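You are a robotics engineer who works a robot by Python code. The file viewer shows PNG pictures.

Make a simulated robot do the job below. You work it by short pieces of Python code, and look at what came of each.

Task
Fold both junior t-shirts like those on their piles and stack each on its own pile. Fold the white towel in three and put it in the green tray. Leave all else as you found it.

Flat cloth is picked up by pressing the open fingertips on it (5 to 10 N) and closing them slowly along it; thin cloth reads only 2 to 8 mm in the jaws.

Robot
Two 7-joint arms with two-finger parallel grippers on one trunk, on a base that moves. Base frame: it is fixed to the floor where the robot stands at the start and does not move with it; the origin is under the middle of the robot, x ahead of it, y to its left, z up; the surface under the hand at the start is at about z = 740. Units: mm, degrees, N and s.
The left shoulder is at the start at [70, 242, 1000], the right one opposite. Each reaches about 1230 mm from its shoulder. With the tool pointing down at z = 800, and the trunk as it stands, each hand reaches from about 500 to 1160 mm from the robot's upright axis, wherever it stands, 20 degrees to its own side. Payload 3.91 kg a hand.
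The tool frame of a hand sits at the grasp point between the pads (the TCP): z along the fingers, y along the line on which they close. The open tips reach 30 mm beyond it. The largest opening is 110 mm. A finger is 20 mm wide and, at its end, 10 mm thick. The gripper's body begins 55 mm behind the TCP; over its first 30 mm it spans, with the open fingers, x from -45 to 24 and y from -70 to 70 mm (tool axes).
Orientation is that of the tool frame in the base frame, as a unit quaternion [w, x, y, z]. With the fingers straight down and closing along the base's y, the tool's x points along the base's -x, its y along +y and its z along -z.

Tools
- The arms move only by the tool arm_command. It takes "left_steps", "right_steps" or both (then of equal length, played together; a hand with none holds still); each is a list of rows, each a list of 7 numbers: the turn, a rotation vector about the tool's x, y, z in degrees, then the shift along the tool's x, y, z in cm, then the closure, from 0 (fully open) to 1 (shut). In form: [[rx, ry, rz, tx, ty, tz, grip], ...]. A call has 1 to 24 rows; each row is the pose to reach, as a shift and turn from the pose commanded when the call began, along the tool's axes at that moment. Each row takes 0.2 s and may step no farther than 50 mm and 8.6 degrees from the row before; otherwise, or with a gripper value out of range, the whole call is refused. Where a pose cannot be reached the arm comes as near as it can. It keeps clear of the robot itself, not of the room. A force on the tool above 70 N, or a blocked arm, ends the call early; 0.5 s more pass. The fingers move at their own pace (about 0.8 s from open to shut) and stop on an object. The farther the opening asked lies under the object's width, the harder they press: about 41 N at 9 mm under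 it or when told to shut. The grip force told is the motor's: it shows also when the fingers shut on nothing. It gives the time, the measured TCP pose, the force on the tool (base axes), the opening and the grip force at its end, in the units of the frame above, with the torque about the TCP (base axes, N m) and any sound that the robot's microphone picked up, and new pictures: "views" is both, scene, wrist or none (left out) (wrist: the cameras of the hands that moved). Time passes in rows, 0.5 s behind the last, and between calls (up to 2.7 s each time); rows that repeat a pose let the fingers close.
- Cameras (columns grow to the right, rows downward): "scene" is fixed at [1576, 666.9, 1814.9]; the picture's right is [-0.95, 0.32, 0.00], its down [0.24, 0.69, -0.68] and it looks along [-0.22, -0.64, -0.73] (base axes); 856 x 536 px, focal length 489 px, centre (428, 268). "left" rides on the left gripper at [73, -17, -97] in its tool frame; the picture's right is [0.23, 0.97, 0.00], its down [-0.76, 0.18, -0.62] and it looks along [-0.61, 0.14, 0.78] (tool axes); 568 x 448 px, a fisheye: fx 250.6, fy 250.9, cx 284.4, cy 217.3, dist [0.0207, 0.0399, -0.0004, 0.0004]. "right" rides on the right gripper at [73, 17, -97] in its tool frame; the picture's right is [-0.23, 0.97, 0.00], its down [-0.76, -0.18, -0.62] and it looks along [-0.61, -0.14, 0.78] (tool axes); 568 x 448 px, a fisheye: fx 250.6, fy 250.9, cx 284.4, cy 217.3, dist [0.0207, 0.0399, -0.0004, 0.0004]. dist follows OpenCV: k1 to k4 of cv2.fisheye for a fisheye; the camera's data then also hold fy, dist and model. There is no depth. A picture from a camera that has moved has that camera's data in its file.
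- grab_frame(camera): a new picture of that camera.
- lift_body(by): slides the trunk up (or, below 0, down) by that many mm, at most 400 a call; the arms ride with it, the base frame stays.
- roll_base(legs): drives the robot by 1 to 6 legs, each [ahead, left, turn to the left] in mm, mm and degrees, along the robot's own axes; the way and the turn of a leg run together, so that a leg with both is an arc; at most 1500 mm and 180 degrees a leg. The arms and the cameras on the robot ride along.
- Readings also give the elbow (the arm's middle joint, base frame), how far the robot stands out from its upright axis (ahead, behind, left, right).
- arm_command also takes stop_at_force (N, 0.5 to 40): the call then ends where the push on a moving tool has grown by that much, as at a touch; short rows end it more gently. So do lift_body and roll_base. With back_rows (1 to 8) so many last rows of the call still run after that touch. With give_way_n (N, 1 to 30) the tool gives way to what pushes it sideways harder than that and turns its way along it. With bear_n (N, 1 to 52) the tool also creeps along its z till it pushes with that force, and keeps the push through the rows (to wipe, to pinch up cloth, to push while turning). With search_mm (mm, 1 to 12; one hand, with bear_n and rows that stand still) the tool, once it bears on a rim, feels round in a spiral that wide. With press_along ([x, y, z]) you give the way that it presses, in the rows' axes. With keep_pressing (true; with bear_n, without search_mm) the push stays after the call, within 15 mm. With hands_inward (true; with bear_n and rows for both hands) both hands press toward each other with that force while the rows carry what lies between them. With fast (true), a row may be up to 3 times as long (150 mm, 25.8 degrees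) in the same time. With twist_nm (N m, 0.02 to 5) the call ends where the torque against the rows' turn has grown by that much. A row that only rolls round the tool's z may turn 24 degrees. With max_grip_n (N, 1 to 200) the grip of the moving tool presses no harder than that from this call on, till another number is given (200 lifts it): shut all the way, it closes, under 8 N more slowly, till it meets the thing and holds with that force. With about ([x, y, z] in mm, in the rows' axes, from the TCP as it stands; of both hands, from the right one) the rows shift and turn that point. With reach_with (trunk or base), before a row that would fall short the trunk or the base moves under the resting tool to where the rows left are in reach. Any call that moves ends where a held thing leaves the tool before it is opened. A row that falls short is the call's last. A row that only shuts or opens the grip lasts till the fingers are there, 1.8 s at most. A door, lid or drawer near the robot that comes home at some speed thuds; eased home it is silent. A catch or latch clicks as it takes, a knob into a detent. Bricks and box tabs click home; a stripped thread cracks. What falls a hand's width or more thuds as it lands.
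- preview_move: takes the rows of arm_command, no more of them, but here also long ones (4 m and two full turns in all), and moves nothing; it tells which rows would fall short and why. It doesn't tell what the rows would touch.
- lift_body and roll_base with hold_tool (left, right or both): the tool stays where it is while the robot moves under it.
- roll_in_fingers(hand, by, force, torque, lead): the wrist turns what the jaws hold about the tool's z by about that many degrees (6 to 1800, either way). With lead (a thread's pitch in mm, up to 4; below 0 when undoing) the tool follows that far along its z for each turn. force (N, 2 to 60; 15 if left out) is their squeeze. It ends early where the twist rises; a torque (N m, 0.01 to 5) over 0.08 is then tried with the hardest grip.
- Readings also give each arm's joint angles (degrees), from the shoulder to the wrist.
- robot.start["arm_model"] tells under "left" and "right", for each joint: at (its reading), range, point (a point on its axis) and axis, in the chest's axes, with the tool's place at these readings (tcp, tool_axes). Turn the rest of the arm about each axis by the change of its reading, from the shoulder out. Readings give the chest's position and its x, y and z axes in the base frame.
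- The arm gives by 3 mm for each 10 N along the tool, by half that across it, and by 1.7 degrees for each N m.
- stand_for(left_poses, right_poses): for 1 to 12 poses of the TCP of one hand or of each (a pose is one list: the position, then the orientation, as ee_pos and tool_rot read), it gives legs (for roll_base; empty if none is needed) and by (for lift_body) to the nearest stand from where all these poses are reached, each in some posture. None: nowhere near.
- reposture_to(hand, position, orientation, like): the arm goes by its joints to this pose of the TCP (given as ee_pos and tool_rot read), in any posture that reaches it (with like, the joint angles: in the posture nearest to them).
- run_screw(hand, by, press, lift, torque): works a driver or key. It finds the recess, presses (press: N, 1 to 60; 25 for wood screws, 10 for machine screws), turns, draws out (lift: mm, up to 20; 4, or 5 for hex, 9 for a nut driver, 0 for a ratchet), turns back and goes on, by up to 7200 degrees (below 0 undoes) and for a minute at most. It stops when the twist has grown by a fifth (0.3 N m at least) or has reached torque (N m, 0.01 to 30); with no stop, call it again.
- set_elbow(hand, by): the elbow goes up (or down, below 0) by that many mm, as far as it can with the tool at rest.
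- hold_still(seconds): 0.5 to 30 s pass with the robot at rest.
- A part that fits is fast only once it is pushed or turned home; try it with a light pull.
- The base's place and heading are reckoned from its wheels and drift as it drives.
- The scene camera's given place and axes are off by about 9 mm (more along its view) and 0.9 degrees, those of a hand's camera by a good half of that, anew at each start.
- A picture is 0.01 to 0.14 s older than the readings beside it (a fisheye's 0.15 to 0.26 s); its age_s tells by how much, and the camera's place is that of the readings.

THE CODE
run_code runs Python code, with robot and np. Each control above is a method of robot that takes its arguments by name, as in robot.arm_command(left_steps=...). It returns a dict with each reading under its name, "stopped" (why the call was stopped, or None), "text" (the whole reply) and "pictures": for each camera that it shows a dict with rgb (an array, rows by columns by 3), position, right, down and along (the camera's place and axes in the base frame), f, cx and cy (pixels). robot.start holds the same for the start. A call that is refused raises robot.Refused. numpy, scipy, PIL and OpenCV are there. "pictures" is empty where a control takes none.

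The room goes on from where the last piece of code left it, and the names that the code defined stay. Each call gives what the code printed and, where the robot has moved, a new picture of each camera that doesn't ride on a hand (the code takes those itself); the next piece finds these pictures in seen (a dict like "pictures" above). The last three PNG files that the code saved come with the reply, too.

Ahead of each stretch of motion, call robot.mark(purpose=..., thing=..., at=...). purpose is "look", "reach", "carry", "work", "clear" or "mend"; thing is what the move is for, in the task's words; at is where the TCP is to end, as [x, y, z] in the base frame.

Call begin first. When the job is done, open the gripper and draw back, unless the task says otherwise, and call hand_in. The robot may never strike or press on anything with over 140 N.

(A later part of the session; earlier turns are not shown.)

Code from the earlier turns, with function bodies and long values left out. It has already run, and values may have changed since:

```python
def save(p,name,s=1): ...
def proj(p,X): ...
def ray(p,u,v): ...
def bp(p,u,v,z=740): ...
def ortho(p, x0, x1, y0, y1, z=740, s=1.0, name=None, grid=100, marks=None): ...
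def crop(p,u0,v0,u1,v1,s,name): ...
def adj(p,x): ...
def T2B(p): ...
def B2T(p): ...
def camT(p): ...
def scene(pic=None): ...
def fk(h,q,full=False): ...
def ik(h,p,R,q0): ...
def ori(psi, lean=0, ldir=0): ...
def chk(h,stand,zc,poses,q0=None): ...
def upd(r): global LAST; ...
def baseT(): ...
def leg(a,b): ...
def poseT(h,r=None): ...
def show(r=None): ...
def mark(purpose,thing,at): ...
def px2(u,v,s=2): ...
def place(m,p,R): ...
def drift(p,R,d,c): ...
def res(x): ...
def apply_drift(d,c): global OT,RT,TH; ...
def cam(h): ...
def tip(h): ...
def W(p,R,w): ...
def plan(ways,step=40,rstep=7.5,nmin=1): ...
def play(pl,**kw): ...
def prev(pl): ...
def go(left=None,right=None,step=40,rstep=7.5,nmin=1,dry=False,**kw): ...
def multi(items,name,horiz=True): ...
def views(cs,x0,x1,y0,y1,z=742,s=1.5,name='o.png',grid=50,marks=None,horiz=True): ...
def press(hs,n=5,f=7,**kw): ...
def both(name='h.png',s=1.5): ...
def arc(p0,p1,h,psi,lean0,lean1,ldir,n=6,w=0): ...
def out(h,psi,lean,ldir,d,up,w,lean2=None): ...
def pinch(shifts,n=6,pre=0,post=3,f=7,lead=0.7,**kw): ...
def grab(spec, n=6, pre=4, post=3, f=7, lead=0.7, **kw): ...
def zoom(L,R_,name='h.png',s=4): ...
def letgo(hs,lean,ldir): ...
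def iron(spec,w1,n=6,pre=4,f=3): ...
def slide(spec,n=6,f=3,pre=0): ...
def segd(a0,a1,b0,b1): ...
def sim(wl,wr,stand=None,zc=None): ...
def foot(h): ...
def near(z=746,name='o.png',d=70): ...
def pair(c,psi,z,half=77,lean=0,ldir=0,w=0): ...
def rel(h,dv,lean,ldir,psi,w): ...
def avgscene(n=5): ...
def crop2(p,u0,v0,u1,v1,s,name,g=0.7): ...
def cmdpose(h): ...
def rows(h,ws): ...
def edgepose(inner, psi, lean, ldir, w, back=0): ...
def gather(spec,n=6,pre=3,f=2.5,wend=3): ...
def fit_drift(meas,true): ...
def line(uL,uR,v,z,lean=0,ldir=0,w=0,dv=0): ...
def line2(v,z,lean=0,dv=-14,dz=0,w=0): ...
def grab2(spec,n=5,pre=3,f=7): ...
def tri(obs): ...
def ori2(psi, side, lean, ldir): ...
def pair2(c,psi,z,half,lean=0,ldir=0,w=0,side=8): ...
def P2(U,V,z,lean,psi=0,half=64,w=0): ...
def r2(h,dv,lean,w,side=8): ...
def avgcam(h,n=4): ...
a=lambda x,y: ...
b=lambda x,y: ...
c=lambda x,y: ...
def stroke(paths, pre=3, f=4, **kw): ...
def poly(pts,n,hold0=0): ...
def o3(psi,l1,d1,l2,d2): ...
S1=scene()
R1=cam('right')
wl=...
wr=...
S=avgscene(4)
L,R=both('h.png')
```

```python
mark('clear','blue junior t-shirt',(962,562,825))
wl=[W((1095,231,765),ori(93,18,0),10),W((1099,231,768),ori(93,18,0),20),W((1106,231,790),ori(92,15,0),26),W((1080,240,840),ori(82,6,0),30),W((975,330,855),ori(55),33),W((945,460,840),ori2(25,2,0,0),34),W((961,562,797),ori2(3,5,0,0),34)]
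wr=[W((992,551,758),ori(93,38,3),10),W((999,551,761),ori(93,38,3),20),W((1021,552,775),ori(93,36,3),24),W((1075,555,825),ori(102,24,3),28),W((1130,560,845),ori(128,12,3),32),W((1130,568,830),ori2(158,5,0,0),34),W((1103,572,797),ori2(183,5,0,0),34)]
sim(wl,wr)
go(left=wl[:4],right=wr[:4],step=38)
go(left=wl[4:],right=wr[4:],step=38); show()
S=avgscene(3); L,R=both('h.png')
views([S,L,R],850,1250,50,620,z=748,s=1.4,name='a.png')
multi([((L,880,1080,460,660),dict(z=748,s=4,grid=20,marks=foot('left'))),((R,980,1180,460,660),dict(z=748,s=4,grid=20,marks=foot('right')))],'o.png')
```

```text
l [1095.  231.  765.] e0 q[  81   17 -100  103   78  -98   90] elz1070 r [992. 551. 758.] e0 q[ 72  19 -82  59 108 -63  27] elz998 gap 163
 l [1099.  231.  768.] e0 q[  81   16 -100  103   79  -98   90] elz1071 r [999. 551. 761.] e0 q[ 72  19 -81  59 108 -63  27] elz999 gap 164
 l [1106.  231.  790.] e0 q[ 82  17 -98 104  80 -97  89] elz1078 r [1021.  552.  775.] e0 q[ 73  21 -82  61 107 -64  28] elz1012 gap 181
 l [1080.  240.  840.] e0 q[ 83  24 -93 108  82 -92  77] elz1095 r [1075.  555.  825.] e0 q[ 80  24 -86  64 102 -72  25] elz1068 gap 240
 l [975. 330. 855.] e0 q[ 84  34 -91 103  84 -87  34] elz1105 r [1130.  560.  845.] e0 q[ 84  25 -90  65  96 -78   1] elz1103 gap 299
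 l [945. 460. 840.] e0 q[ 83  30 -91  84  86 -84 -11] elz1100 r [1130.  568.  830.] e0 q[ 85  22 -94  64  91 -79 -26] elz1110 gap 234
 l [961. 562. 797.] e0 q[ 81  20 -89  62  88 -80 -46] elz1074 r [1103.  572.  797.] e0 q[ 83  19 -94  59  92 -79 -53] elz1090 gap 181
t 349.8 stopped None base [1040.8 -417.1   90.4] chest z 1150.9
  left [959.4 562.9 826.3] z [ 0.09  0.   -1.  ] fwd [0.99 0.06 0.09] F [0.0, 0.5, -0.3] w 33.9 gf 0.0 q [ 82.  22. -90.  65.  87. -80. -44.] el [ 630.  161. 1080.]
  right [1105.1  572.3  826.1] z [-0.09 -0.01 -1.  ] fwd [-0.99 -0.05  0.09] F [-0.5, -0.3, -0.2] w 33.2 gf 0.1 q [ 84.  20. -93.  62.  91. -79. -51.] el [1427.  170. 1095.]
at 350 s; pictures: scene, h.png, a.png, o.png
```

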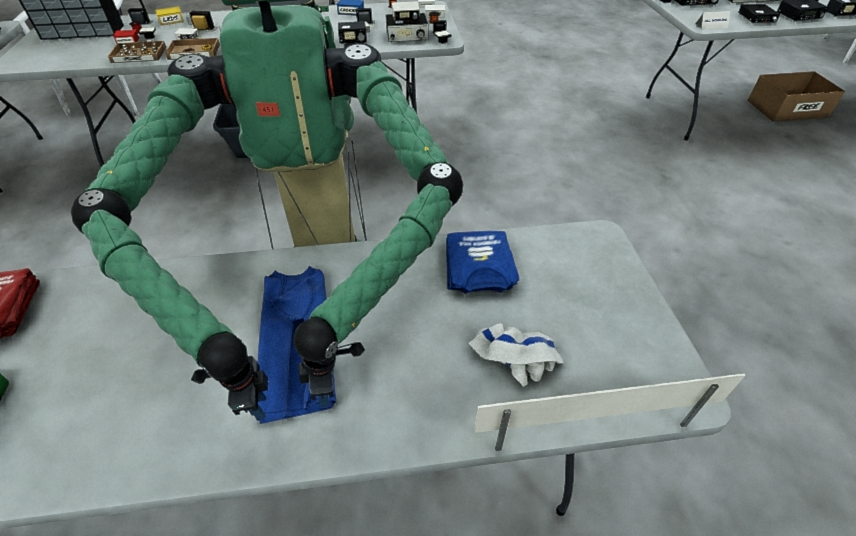

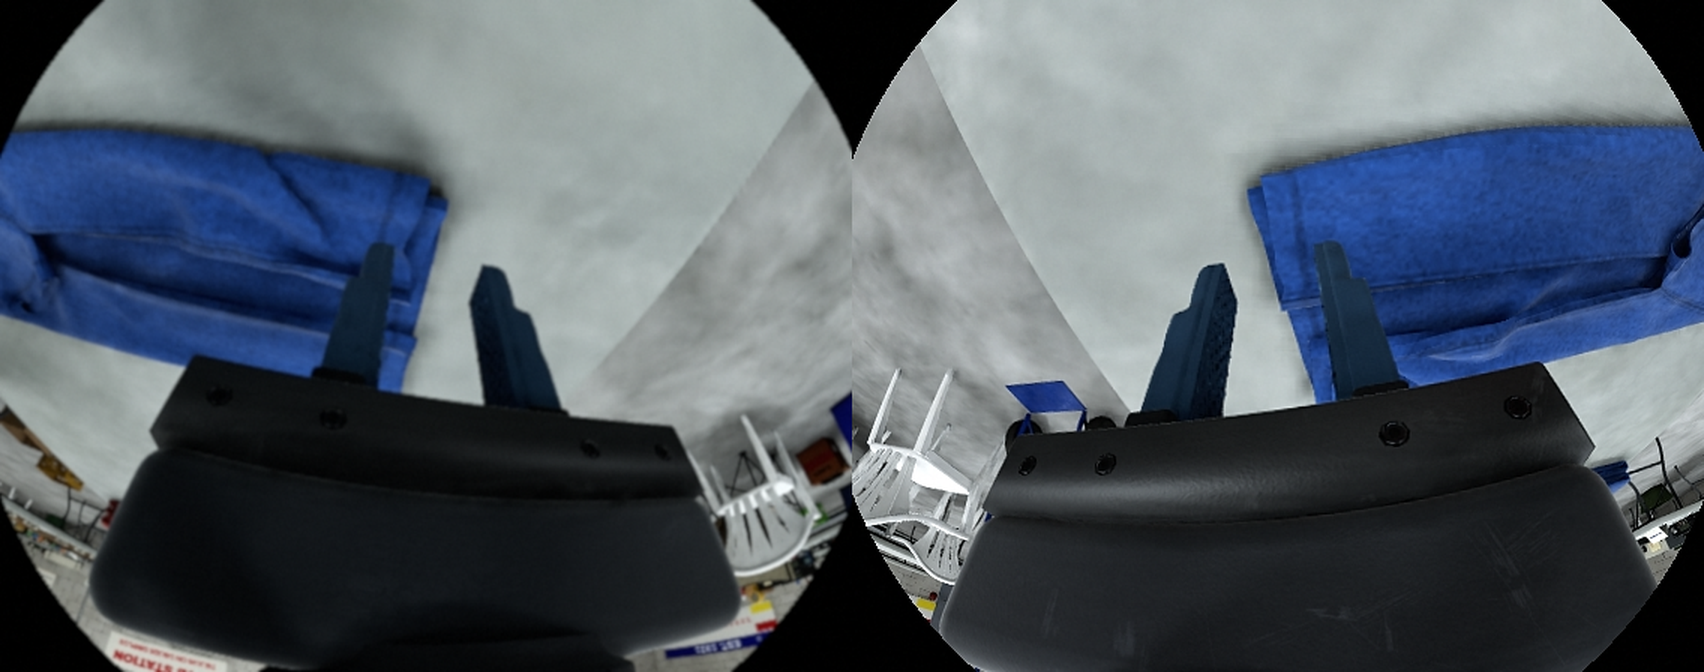

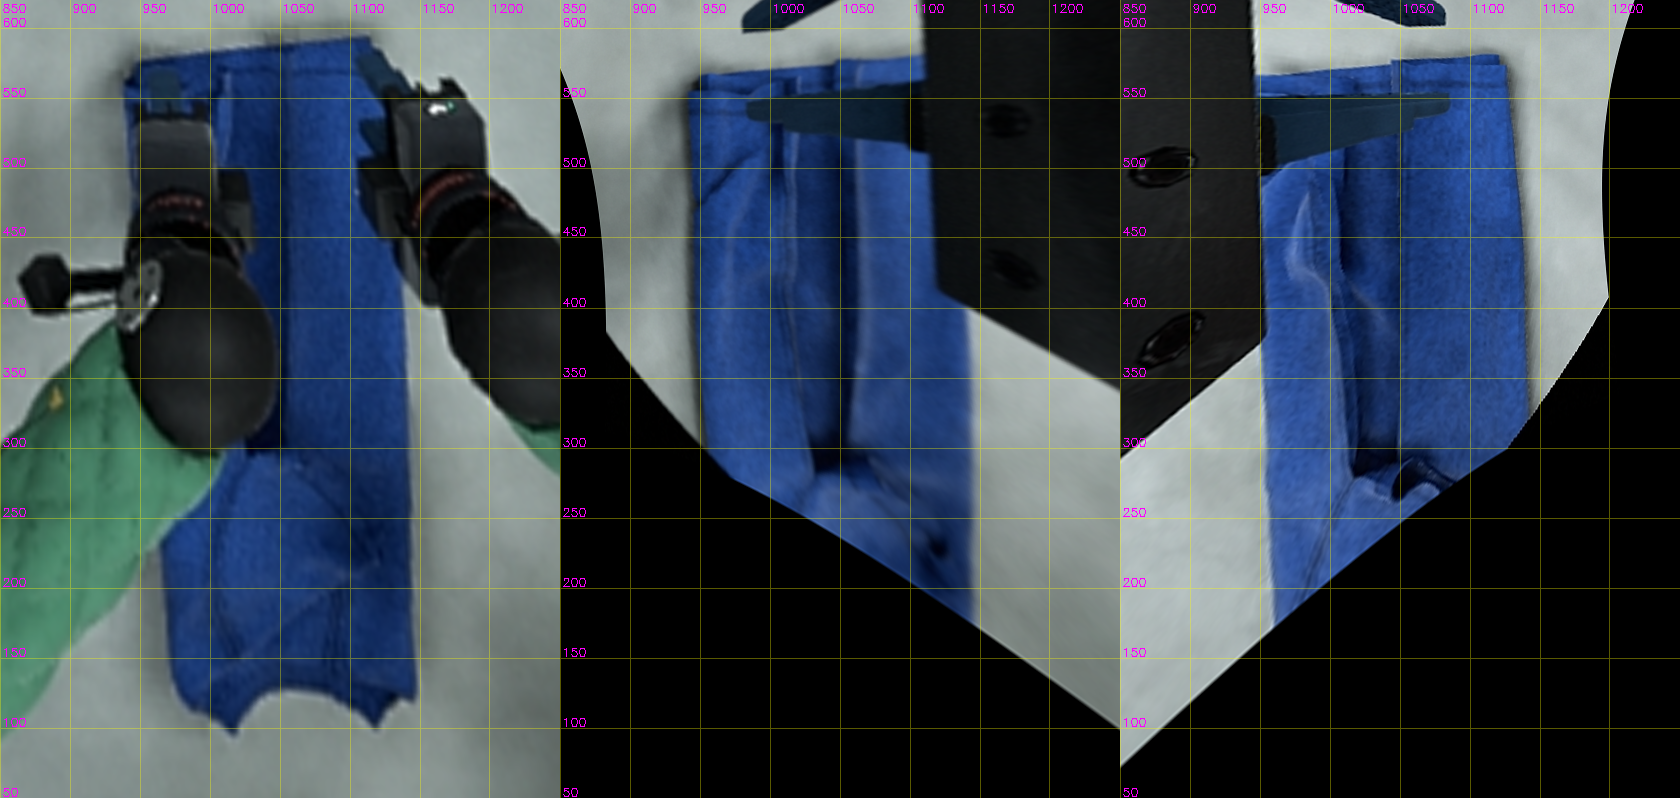

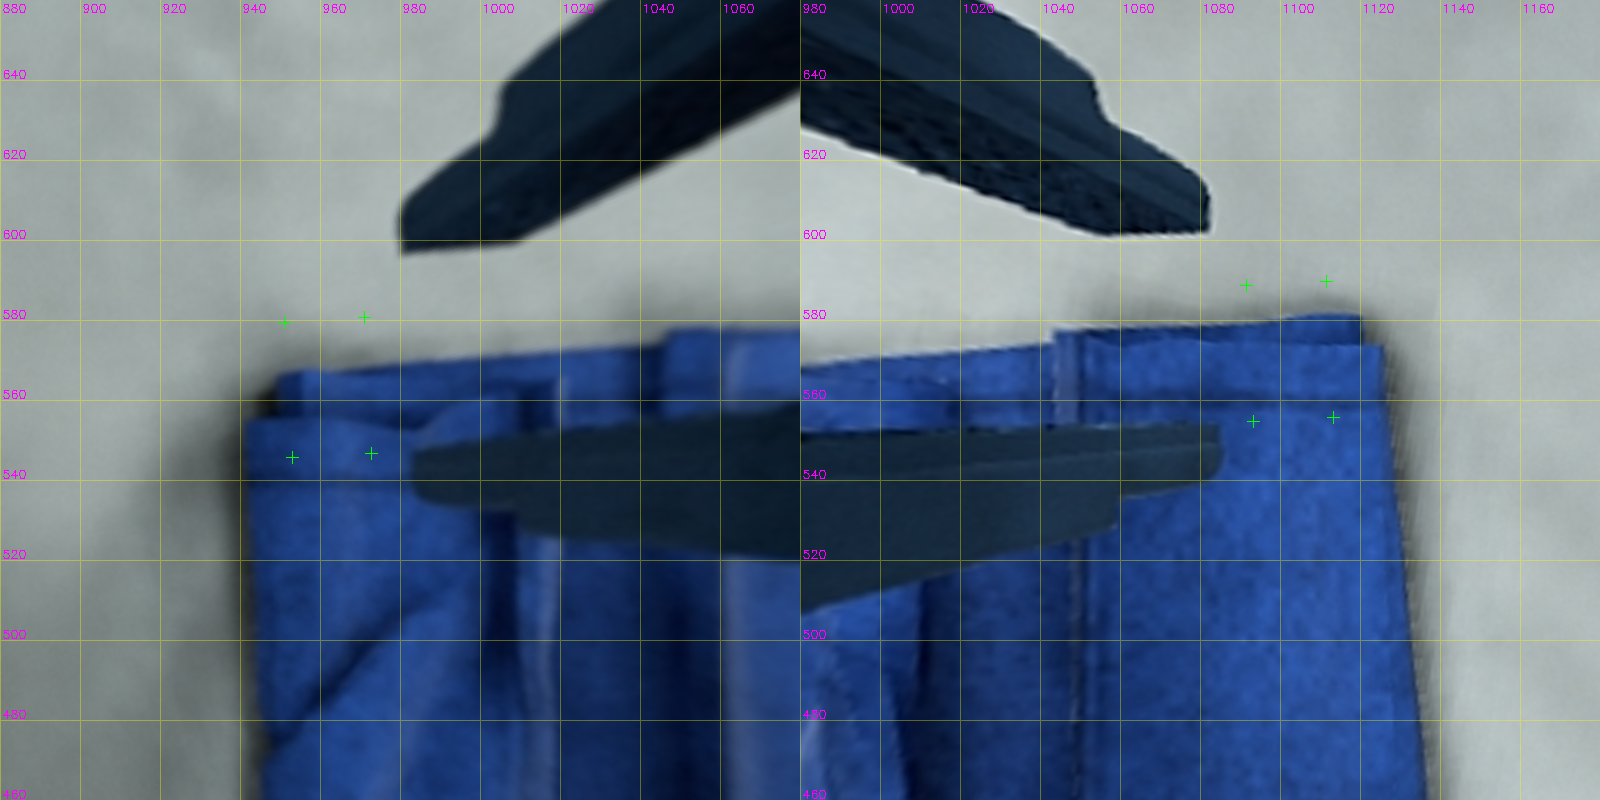

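```python
mark('reach','blue junior t-shirt',(965,553,777))
oL=lambda lean:ori2(3,5,lean,-87); oR=lambda lean:ori2(183,5,lean,-87)
go(left=[W((965,553,768),oL(0),38),W((965,553,749),oL(-3),38)],right=[W((1103,566,768),oR(0),38),W((1103,566,749),oR(-3),38)],step=30)
grab2({'left':(1,-17),'right':(1,-17)},n=4,pre=3,f=7); show()
def fp(V,z,lean):
    a=(540-V)/404; U=1035+a*23; d=6.5-3*a
    return W((U-69,V-d,z),oL(lean),0),W((U+69,V+d,z),oR(lean),0)
pp=[fp(534,772,0),fp(505,825,2),fp(450,878,5),fp(380,905,8),fp(300,902,12),fp(225,868,16),fp(168,815,20),fp(138,768,22)]
wl=[p[0] for p in pp]; wr=[p[1] for p in pp]
sim(wl,wr); go(left=wl,right=wr,step=32,dry=True)
```

```text
t 354.1 stopped None base [1040.8 -417.1   90.4] chest z 1152.5
  left [963.7 536.1 774. ] z [ 0.1  -0.04 -0.99] fwd [0.99 0.05 0.09] F [0.3, 1.6, 6.1] w 3.8 gf 41.0 q [ 79.  22. -90.  66.  88. -79. -44.] el [ 627.  156. 1052.]
  right [1106.   551.5  773.7] z [-0.08 -0.05 -0.99] fwd [-1.   -0.05  0.09] F [-0.2, 1.6, 7.2] w 4.5 gf 40.3 q [ 80.  20. -93.  62.  90. -79. -51.] el [1427.  164. 1065.]
 l [966. 528. 772.] e0 q[ 79  23 -91  68  86 -79 -42] elz1063 r [1104.  540.  772.] e0 q[ 81  22 -94  65  89 -77 -49] elz1075 gap 177
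 l [968. 499. 825.] e0 q[ 82  26 -90  77  86 -80 -37] elz1089 r [1106.  511.  825.] e0 q[ 84  26 -93  75  89 -78 -44] elz1103 gap 177
 l [971. 444. 878.] e0 q[ 85  31 -89  90  84 -81 -29] elz1115 r [1109.  456.  878.] e0 q[ 87  31 -92  88  87 -79 -36] elz1130 gap 177
 l [975. 375. 905.] e0 q[ 86  35 -89 102  81 -82 -20] elz1128 r [1113.  385.  905.] e0 q[ 88  36 -92 101  84 -79 -28] elz1144 gap 177
 l [980. 295. 902.] e0 q[ 86  39 -90 115  76 -82 -11] elz1125 r [1118.  305.  902.] e0 q[ 88  41 -93 115  78 -79 -18] elz1142 gap 177
 l [984. 221. 868.] e0 q[ 83  40 -92 126  66 -82  -1] elz1104 r [1122.  229.  868.] e0 q[ 85  44 -95 126  68 -78  -9] elz1122 gap 177
 l [987. 164. 815.] e0 q[ 78  40 -96 132  54 -83   7] elz1066 r [1125.  172.  815.] e0 q[ 80  46 -98 133  55 -78  -2] elz1085 gap 177
 l [989. 134. 768.] e0 q[  74   40 -100  134   45  -83   11] elz1033 r [1127.  142.  768.] e0 q[  76   46 -102  135   46  -78    2] elz1053 gap 176
18 rows; every row is in reach
at 354 s; pictures: scene
```

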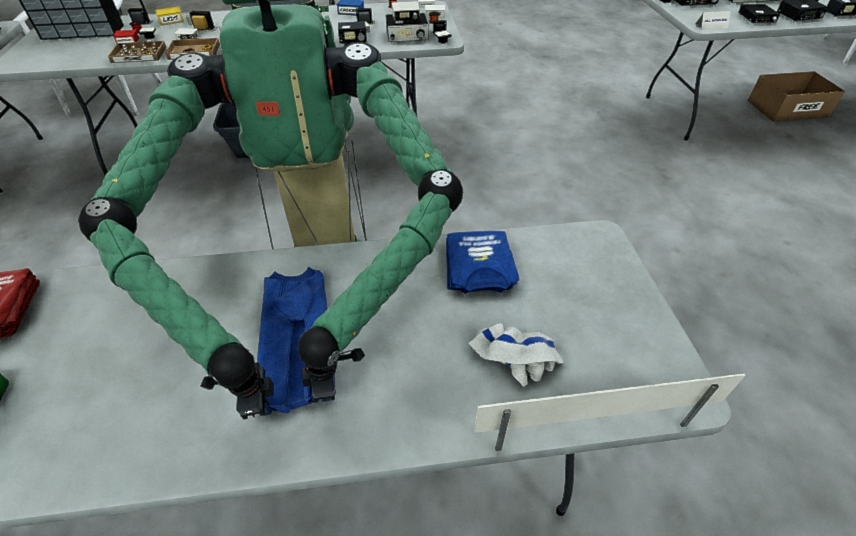

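```python
mark('work','blue junior t-shirt',(989,125,796))
go(left=wl,right=wr,step=32); show()
S=avgscene(4); L,R=both('h.png')
views([S,L,R],900,1220,50,400,z=752,s=1.8,name='a.png')
```

```text
t 358.6 stopped None base [1040.8 -417.1   90.4] chest z 1151.5
  left [986.3 123.5 795.1] z [ 0.06  0.37 -0.93] fwd [1.   0.02 0.07] F [0.2, 0.4, -0.1] w 3.8 gf 41.6 q [  77.   39. -101.  135.   46.  -84.   12.] el [ 480.   78. 1044.]
  right [1131.   129.3  794.4] z [-0.11  0.37 -0.92] fwd [-0.99 -0.08  0.08] F [-0.7, 0.1, 0.0] w 4.2 gf 41.0 q [  78.   46. -103.  136.   46.  -78.    3.] el [1643.   42. 1060.]
at 359 s; pictures: scene, h.png, a.png
```

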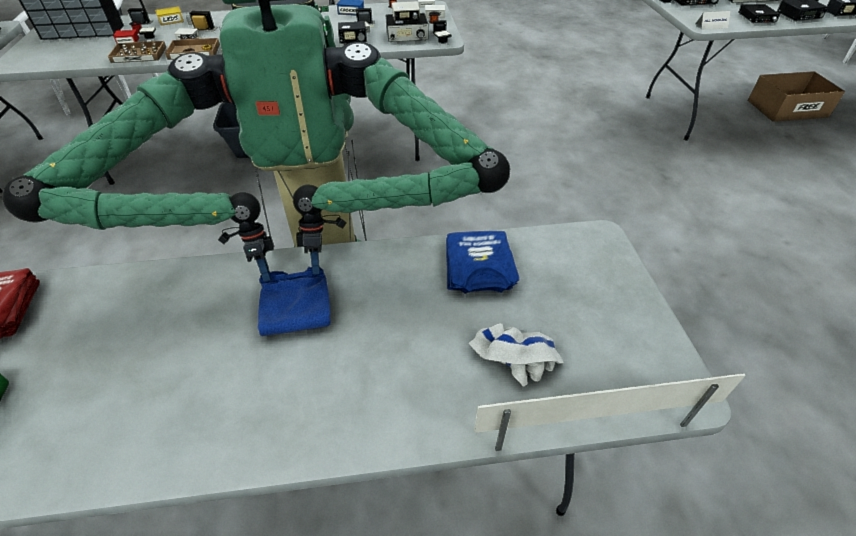

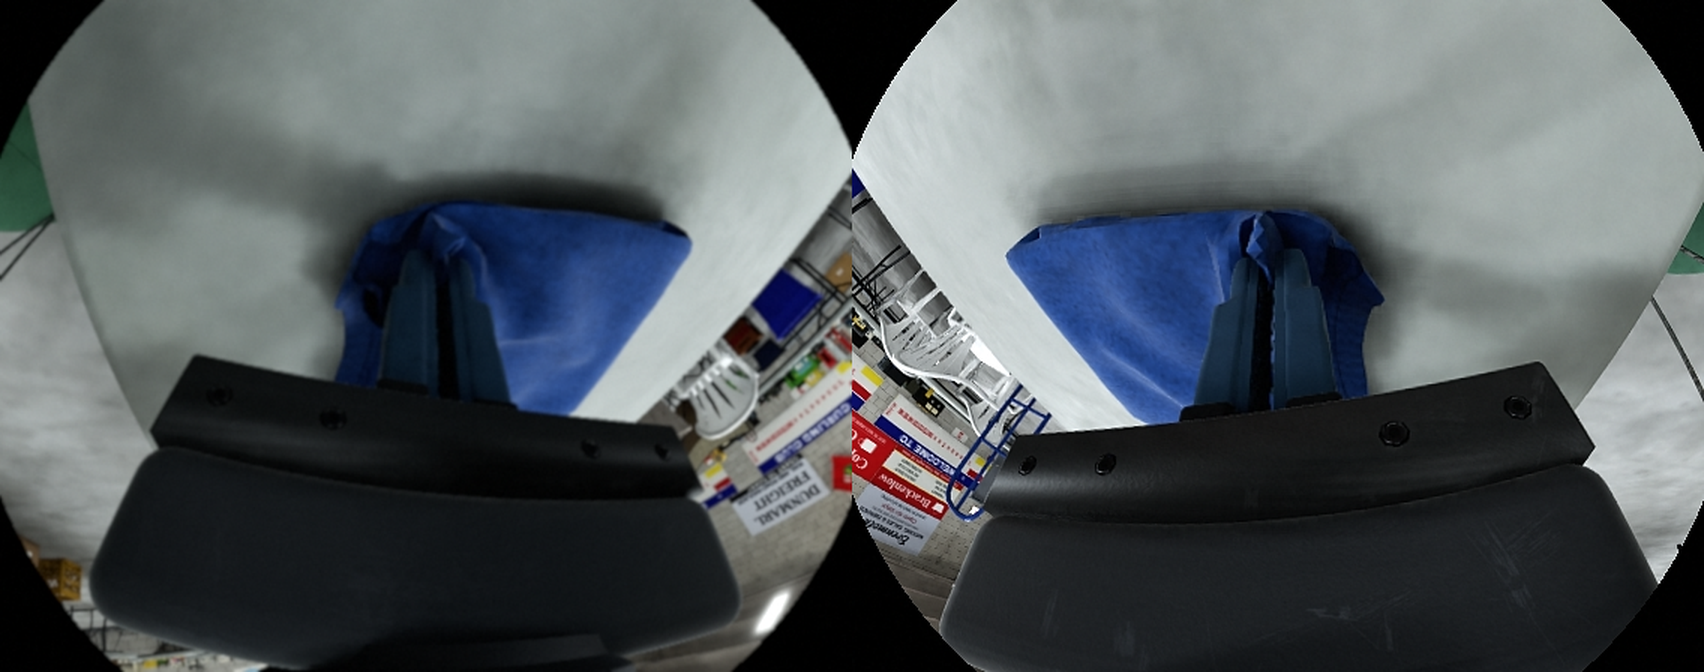

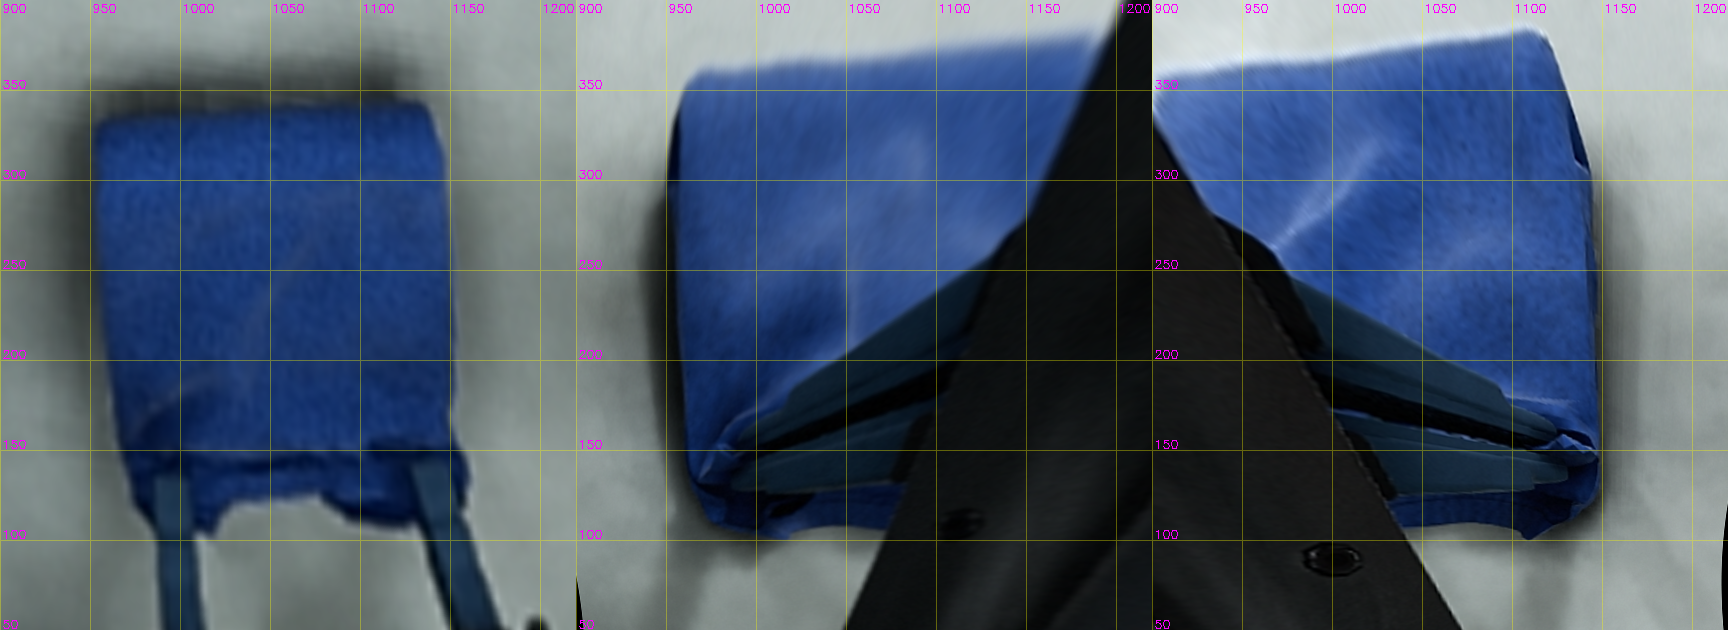

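```python
def ep(h,inner,lean,w):
    R=(oL if h=='left' else oR)(lean); y=R[:,1]*np.sign(-R[1,1]); return W(np.array(inner,float)+y*w/2,R,w)
mark('reach','blue junior t-shirt',(991,125,795))
wl=[ep('left',(989,135,764),22,10),ep('left',(989,137,769),16,26),ep('left',(991,149,774),10,48)]
wr=[ep('right',(1127,142,764),22,10),ep('right',(1127,144,769),16,26),ep('right',(1126,155,774),10,48)]
go(left=wl,right=wr,step=15); show()
S=avgscene(4); L,R=both('h.png')
multi([((L,920,1080,50,210),dict(z=748,s=5,grid=20,marks=foot('left'))),((R,1030,1190,50,210),dict(z=748,s=5,grid=20,marks=foot('right')))],'o.png')
```

```text
t 360.4 stopped None base [1040.8 -417.1   90.4] chest z 1152.1
  left [989.7 120.1 799.2] z [ 0.08  0.18 -0.98] fwd [0.99 0.04 0.09] F [-0.3, 0.9, -0.7] w 48.3 gf 0.2 q [ 77.  40. -98. 132.  60. -81.   8.] el [ 477.   76. 1049.]
  right [1130.4  126.1  799.7] z [-0.1   0.17 -0.98] fwd [-0.99 -0.06  0.09] F [0.0, -0.1, 0.4] w 47.6 gf 0.0 q [  80.   46. -101.  133.   62.  -76.   -2.] el [1641.   48. 1076.]
at 361 s; pictures: scene, h.png, o.png
```

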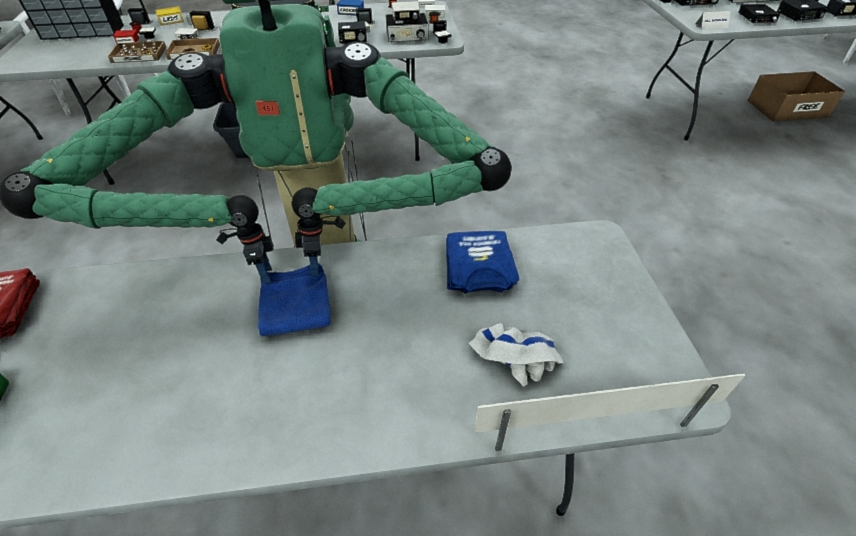

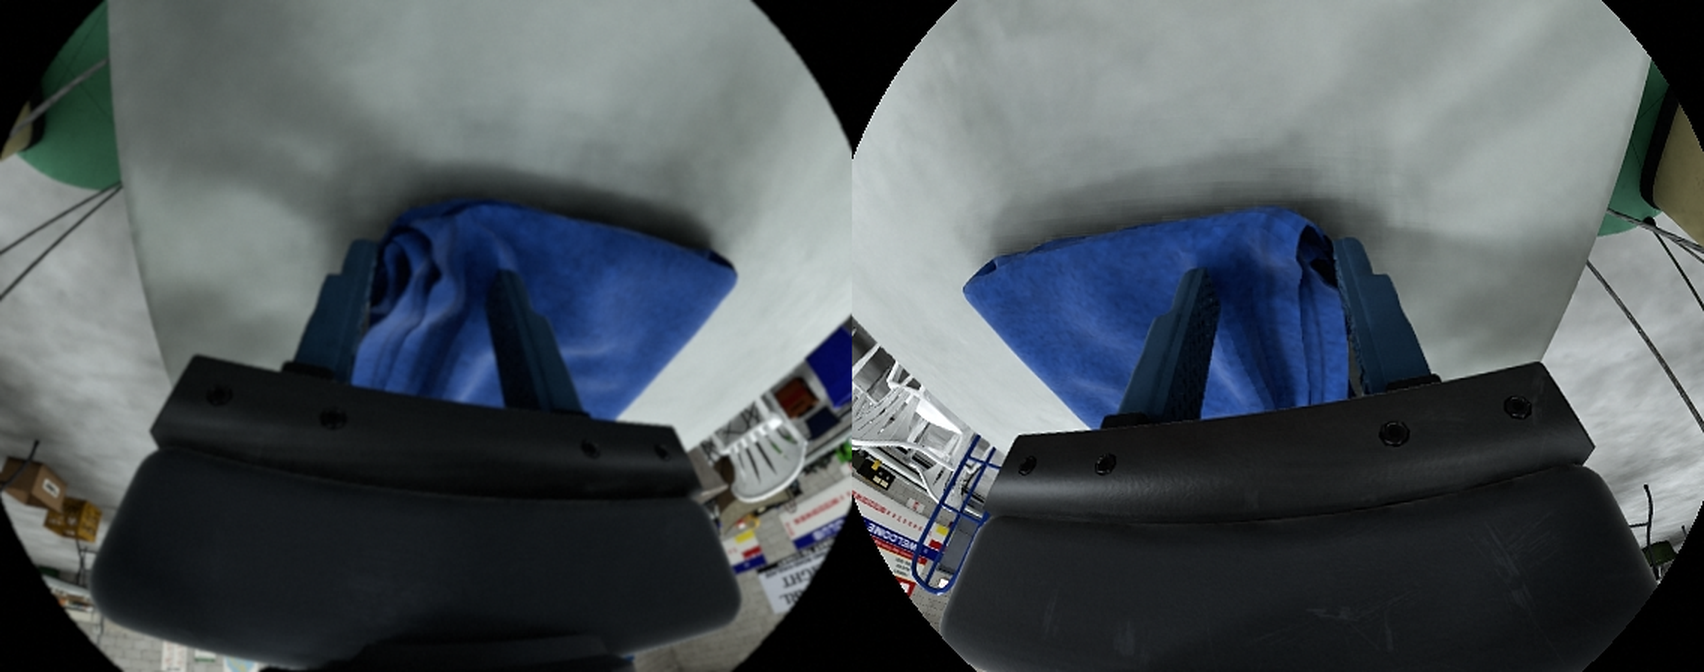

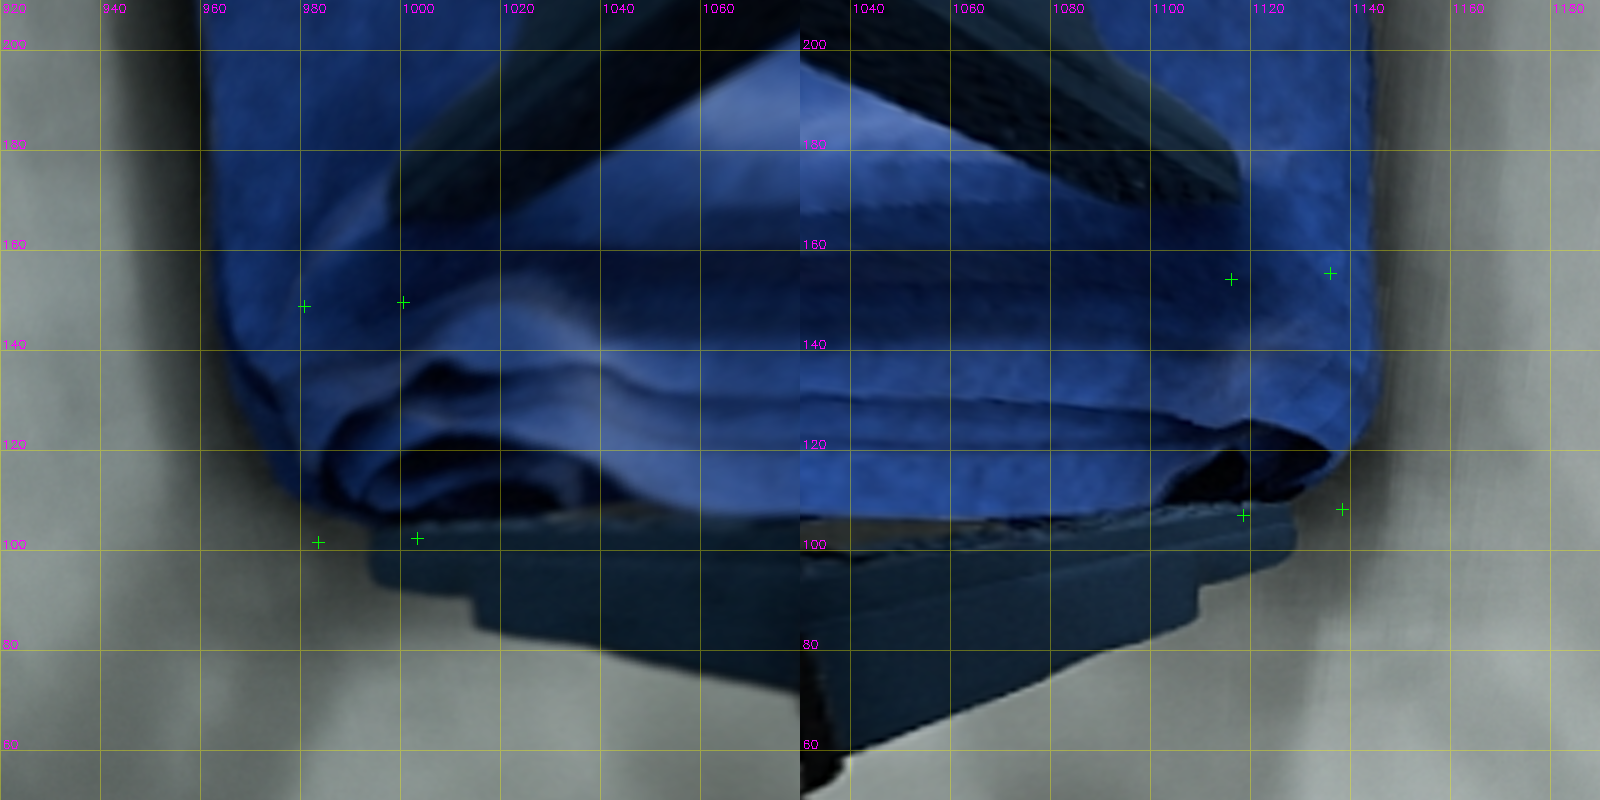

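```python
go(left=[ep('left',(989,148,768),10,52),ep('left',(989,148,754),10,52)],right=[ep('right',(1126,152,768),10,52),ep('right',(1126,152,754),10,52)],step=15); show()
grab2({'left':(-1,21),'right':(-1,21)},n=6,pre=4,f=8); show()
L,R=both('h.png')
```

```text
t 361.6 stopped None base [1040.8 -417.1   90.4] chest z 1152.2
  left [987.8 116.8 778.7] z [ 0.08  0.17 -0.98] fwd [1.   0.03 0.08] F [0.1, 0.5, 0.3] w 52.1 gf 0.4 q [ 76.  40. -99. 132.  58. -80.   8.] el [ 477.   74. 1037.]
  right [1130.2  121.6  778.1] z [-0.09  0.17 -0.98] fwd [-0.99 -0.07  0.08] F [-0.5, 0.0, 0.8] w 51.4 gf 0.0 q [  78.   45. -102.  133.   59.  -76.   -2.] el [1638.   48. 1063.]
t 364.2 stopped None base [1040.8 -417.1   90.4] chest z 1152.2
  left [987.  137.8 777.3] z [ 0.08  0.17 -0.98] fwd [1.   0.03 0.08] F [0.0, -2.2, 8.5] w 7.0 gf 32.5 q [ 76.  40. -99. 129.  59. -79.   5.] el [ 477.   74. 1039.]
  right [1128.3  142.8  777.2] z [-0.1   0.17 -0.98] fwd [-0.99 -0.08  0.09] F [-1.5, -2.3, 10.7] w 7.3 gf 21.0 q [  78.   45. -102.  130.   60.  -75.   -4.] el [1635.   50. 1064.]
at 364 s; pictures: scene, h.png
```

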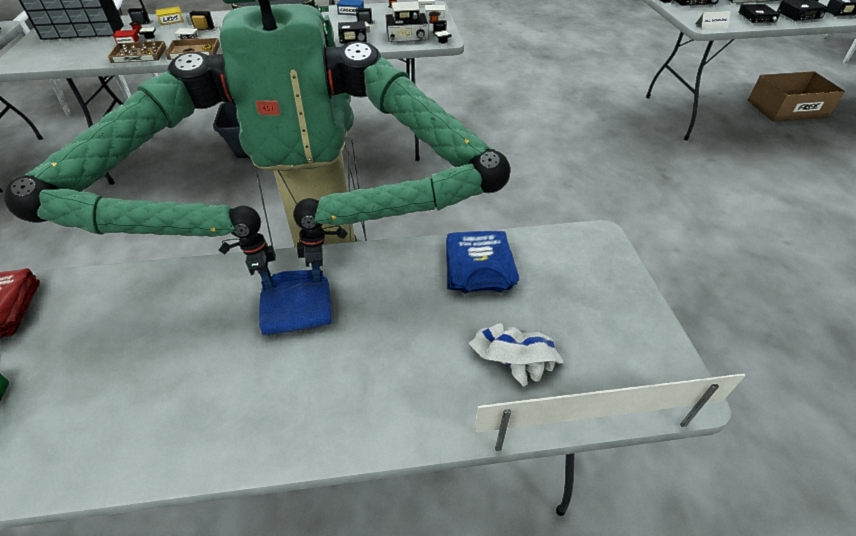

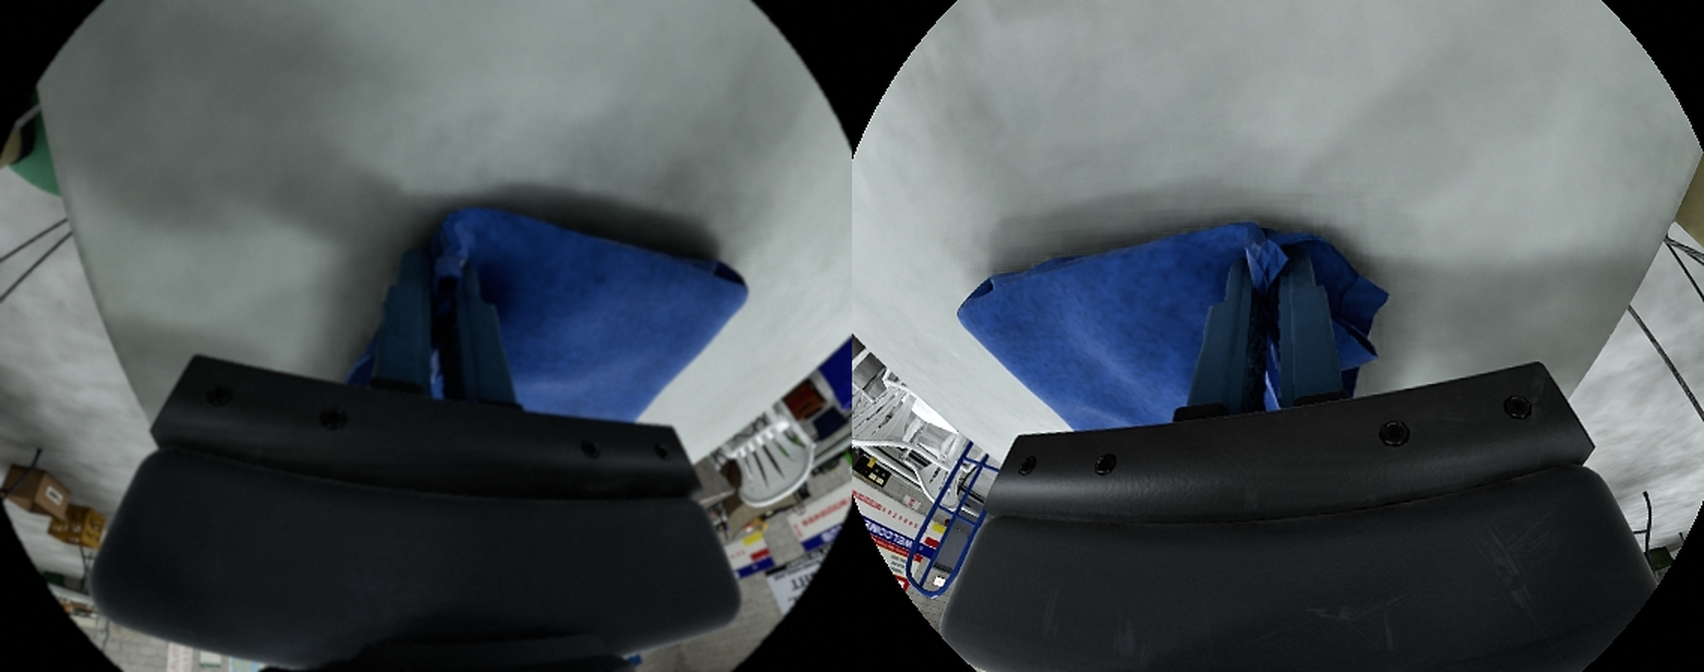

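```python
mark('carry','blue junior t-shirt',(989,145,812))
go(left=[W(tip('left')+[0,3,36],oL(10),0)],right=[W(tip('right')+[0,3,36],oR(10),0)],step=18); show()
S=avgscene(4); L,R=both('h.png'); zoom(L,R,'z.png')
```

```text
t 365.8 stopped None base [1040.8 -417.1   90.4] chest z 1152.1
  left [986.6 140.7 813.4] z [ 0.08  0.18 -0.98] fwd [1.   0.05 0.09] F [0.2, 0.3, -0.7] w 6.6 gf 31.1 q [ 78.  40. -96. 131.  62. -81.   6.] el [ 474.   76. 1056.]
  right [1128.8  146.8  813. ] z [-0.09  0.16 -0.98] fwd [-0.99 -0.07  0.08] F [-0.4, -0.2, 0.0] w 6.3 gf 16.0 q [  81.   45. -100.  131.   64.  -77.   -4.] el [1637.   53. 1082.]
at 366 s; pictures: scene, h.png, z.png
```

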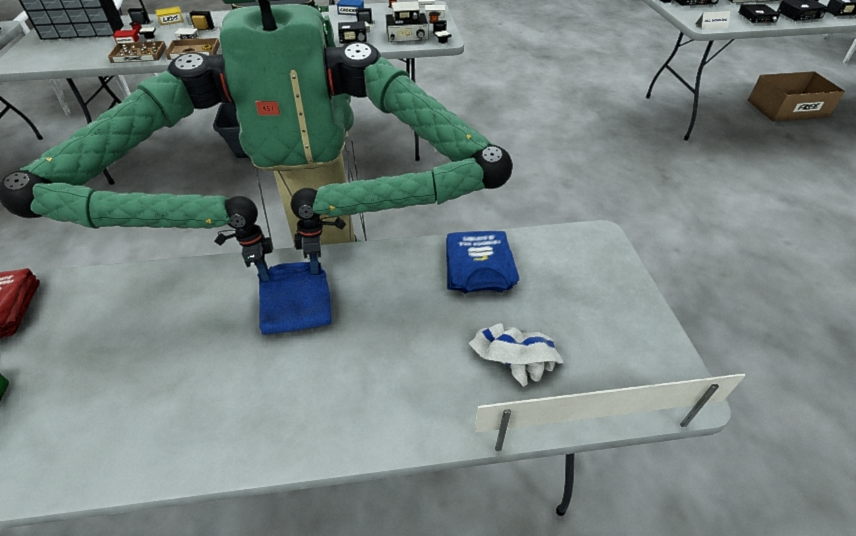

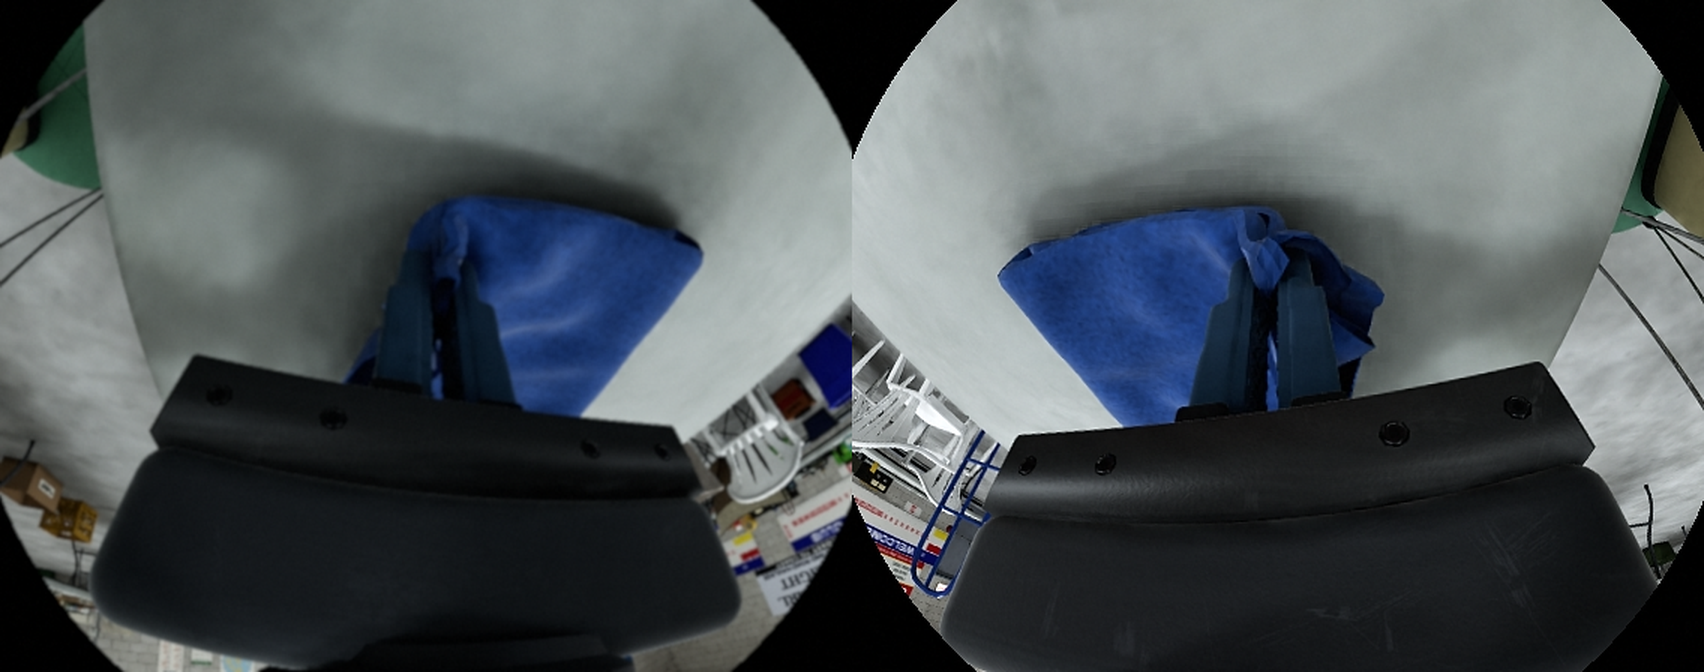

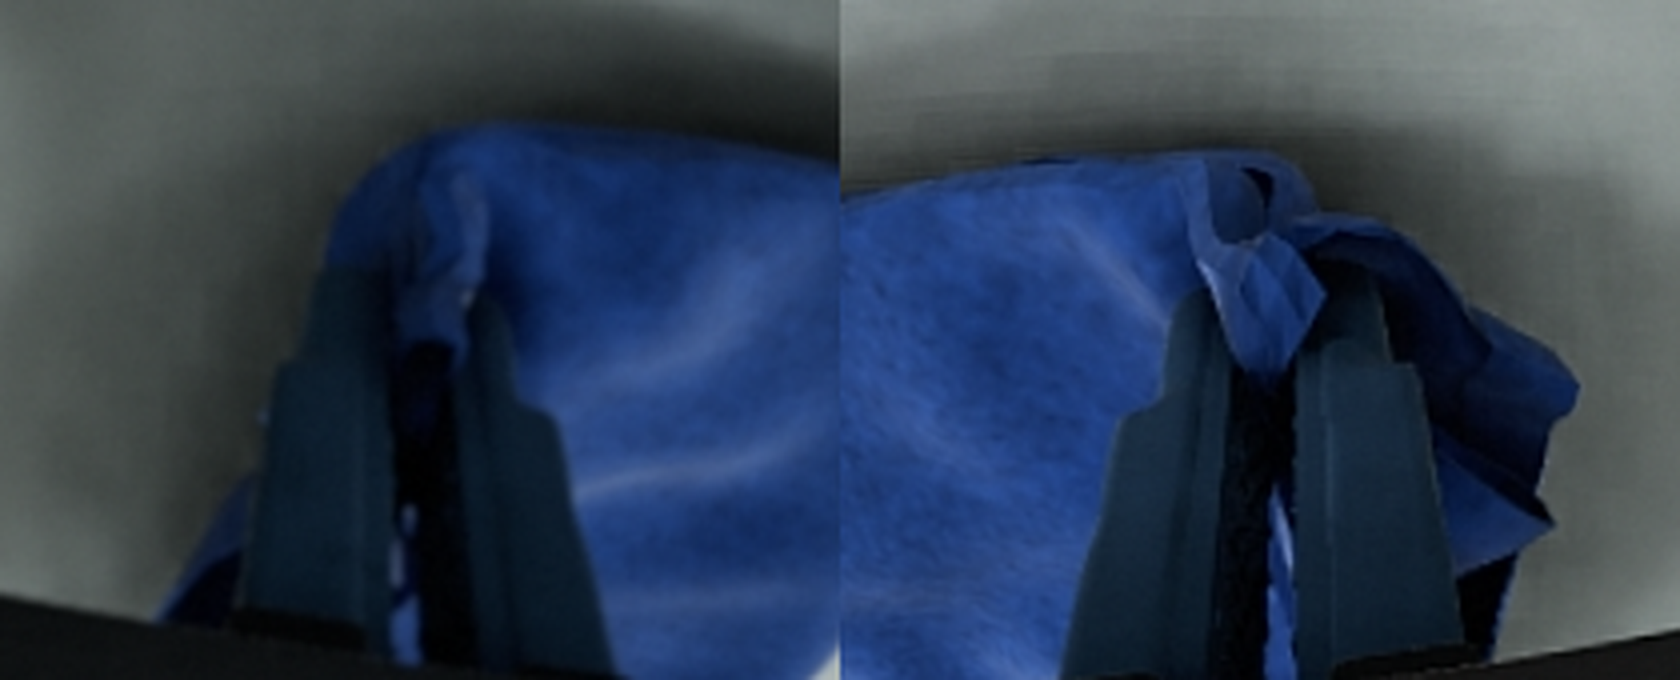

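```python
def PB(U,V,z,lean,psi,w=0,half=69.5):
    # lean>0: back end toward the shirt's +V axis
    return pair2((U,V),psi,z,half,lean,90+psi,w,side=5)
pp=[PB(1057,165,850,-7,2.7),PB(1056,170,930,-3,2),PB(1052,158,1030,0,0.5)]
mark('carry','blue junior t-shirt',(983,158,1060))
go(left=[p[0] for p in pp],right=[p[1] for p in pp],step=30); show()
S=avgscene(4); L,R=both('h.png')
uv=proj(S,np.array([1052,158,930.])); u,v=uv.astype(int); crop2(S,u-75,v-75,u+75,v+75,6,'c.png')
```

```text
t 369.1 stopped None base [1040.8 -417.1   90.4] chest z 1151.8
  left [ 979.4  157.4 1058.9] z [ 0.09 -0.   -1.  ] fwd [1.   0.01 0.09] F [0.0, 0.2, -1.0] w 6.6 gf 31.4 q [ 94.  41. -81. 127.  99. -92.  -2.] el [ 471.   83. 1186.]
  right [1122.6  157.1 1059.4] z [-0.09 -0.   -1.  ] fwd [-1.   -0.    0.09] F [-0.4, -0.2, 0.0] w 6.3 gf 15.9 q [ 98.  44. -86. 128. 100. -89.  -6.] el [1631.   60. 1212.]
at 370 s; pictures: scene, h.png, c.png
```

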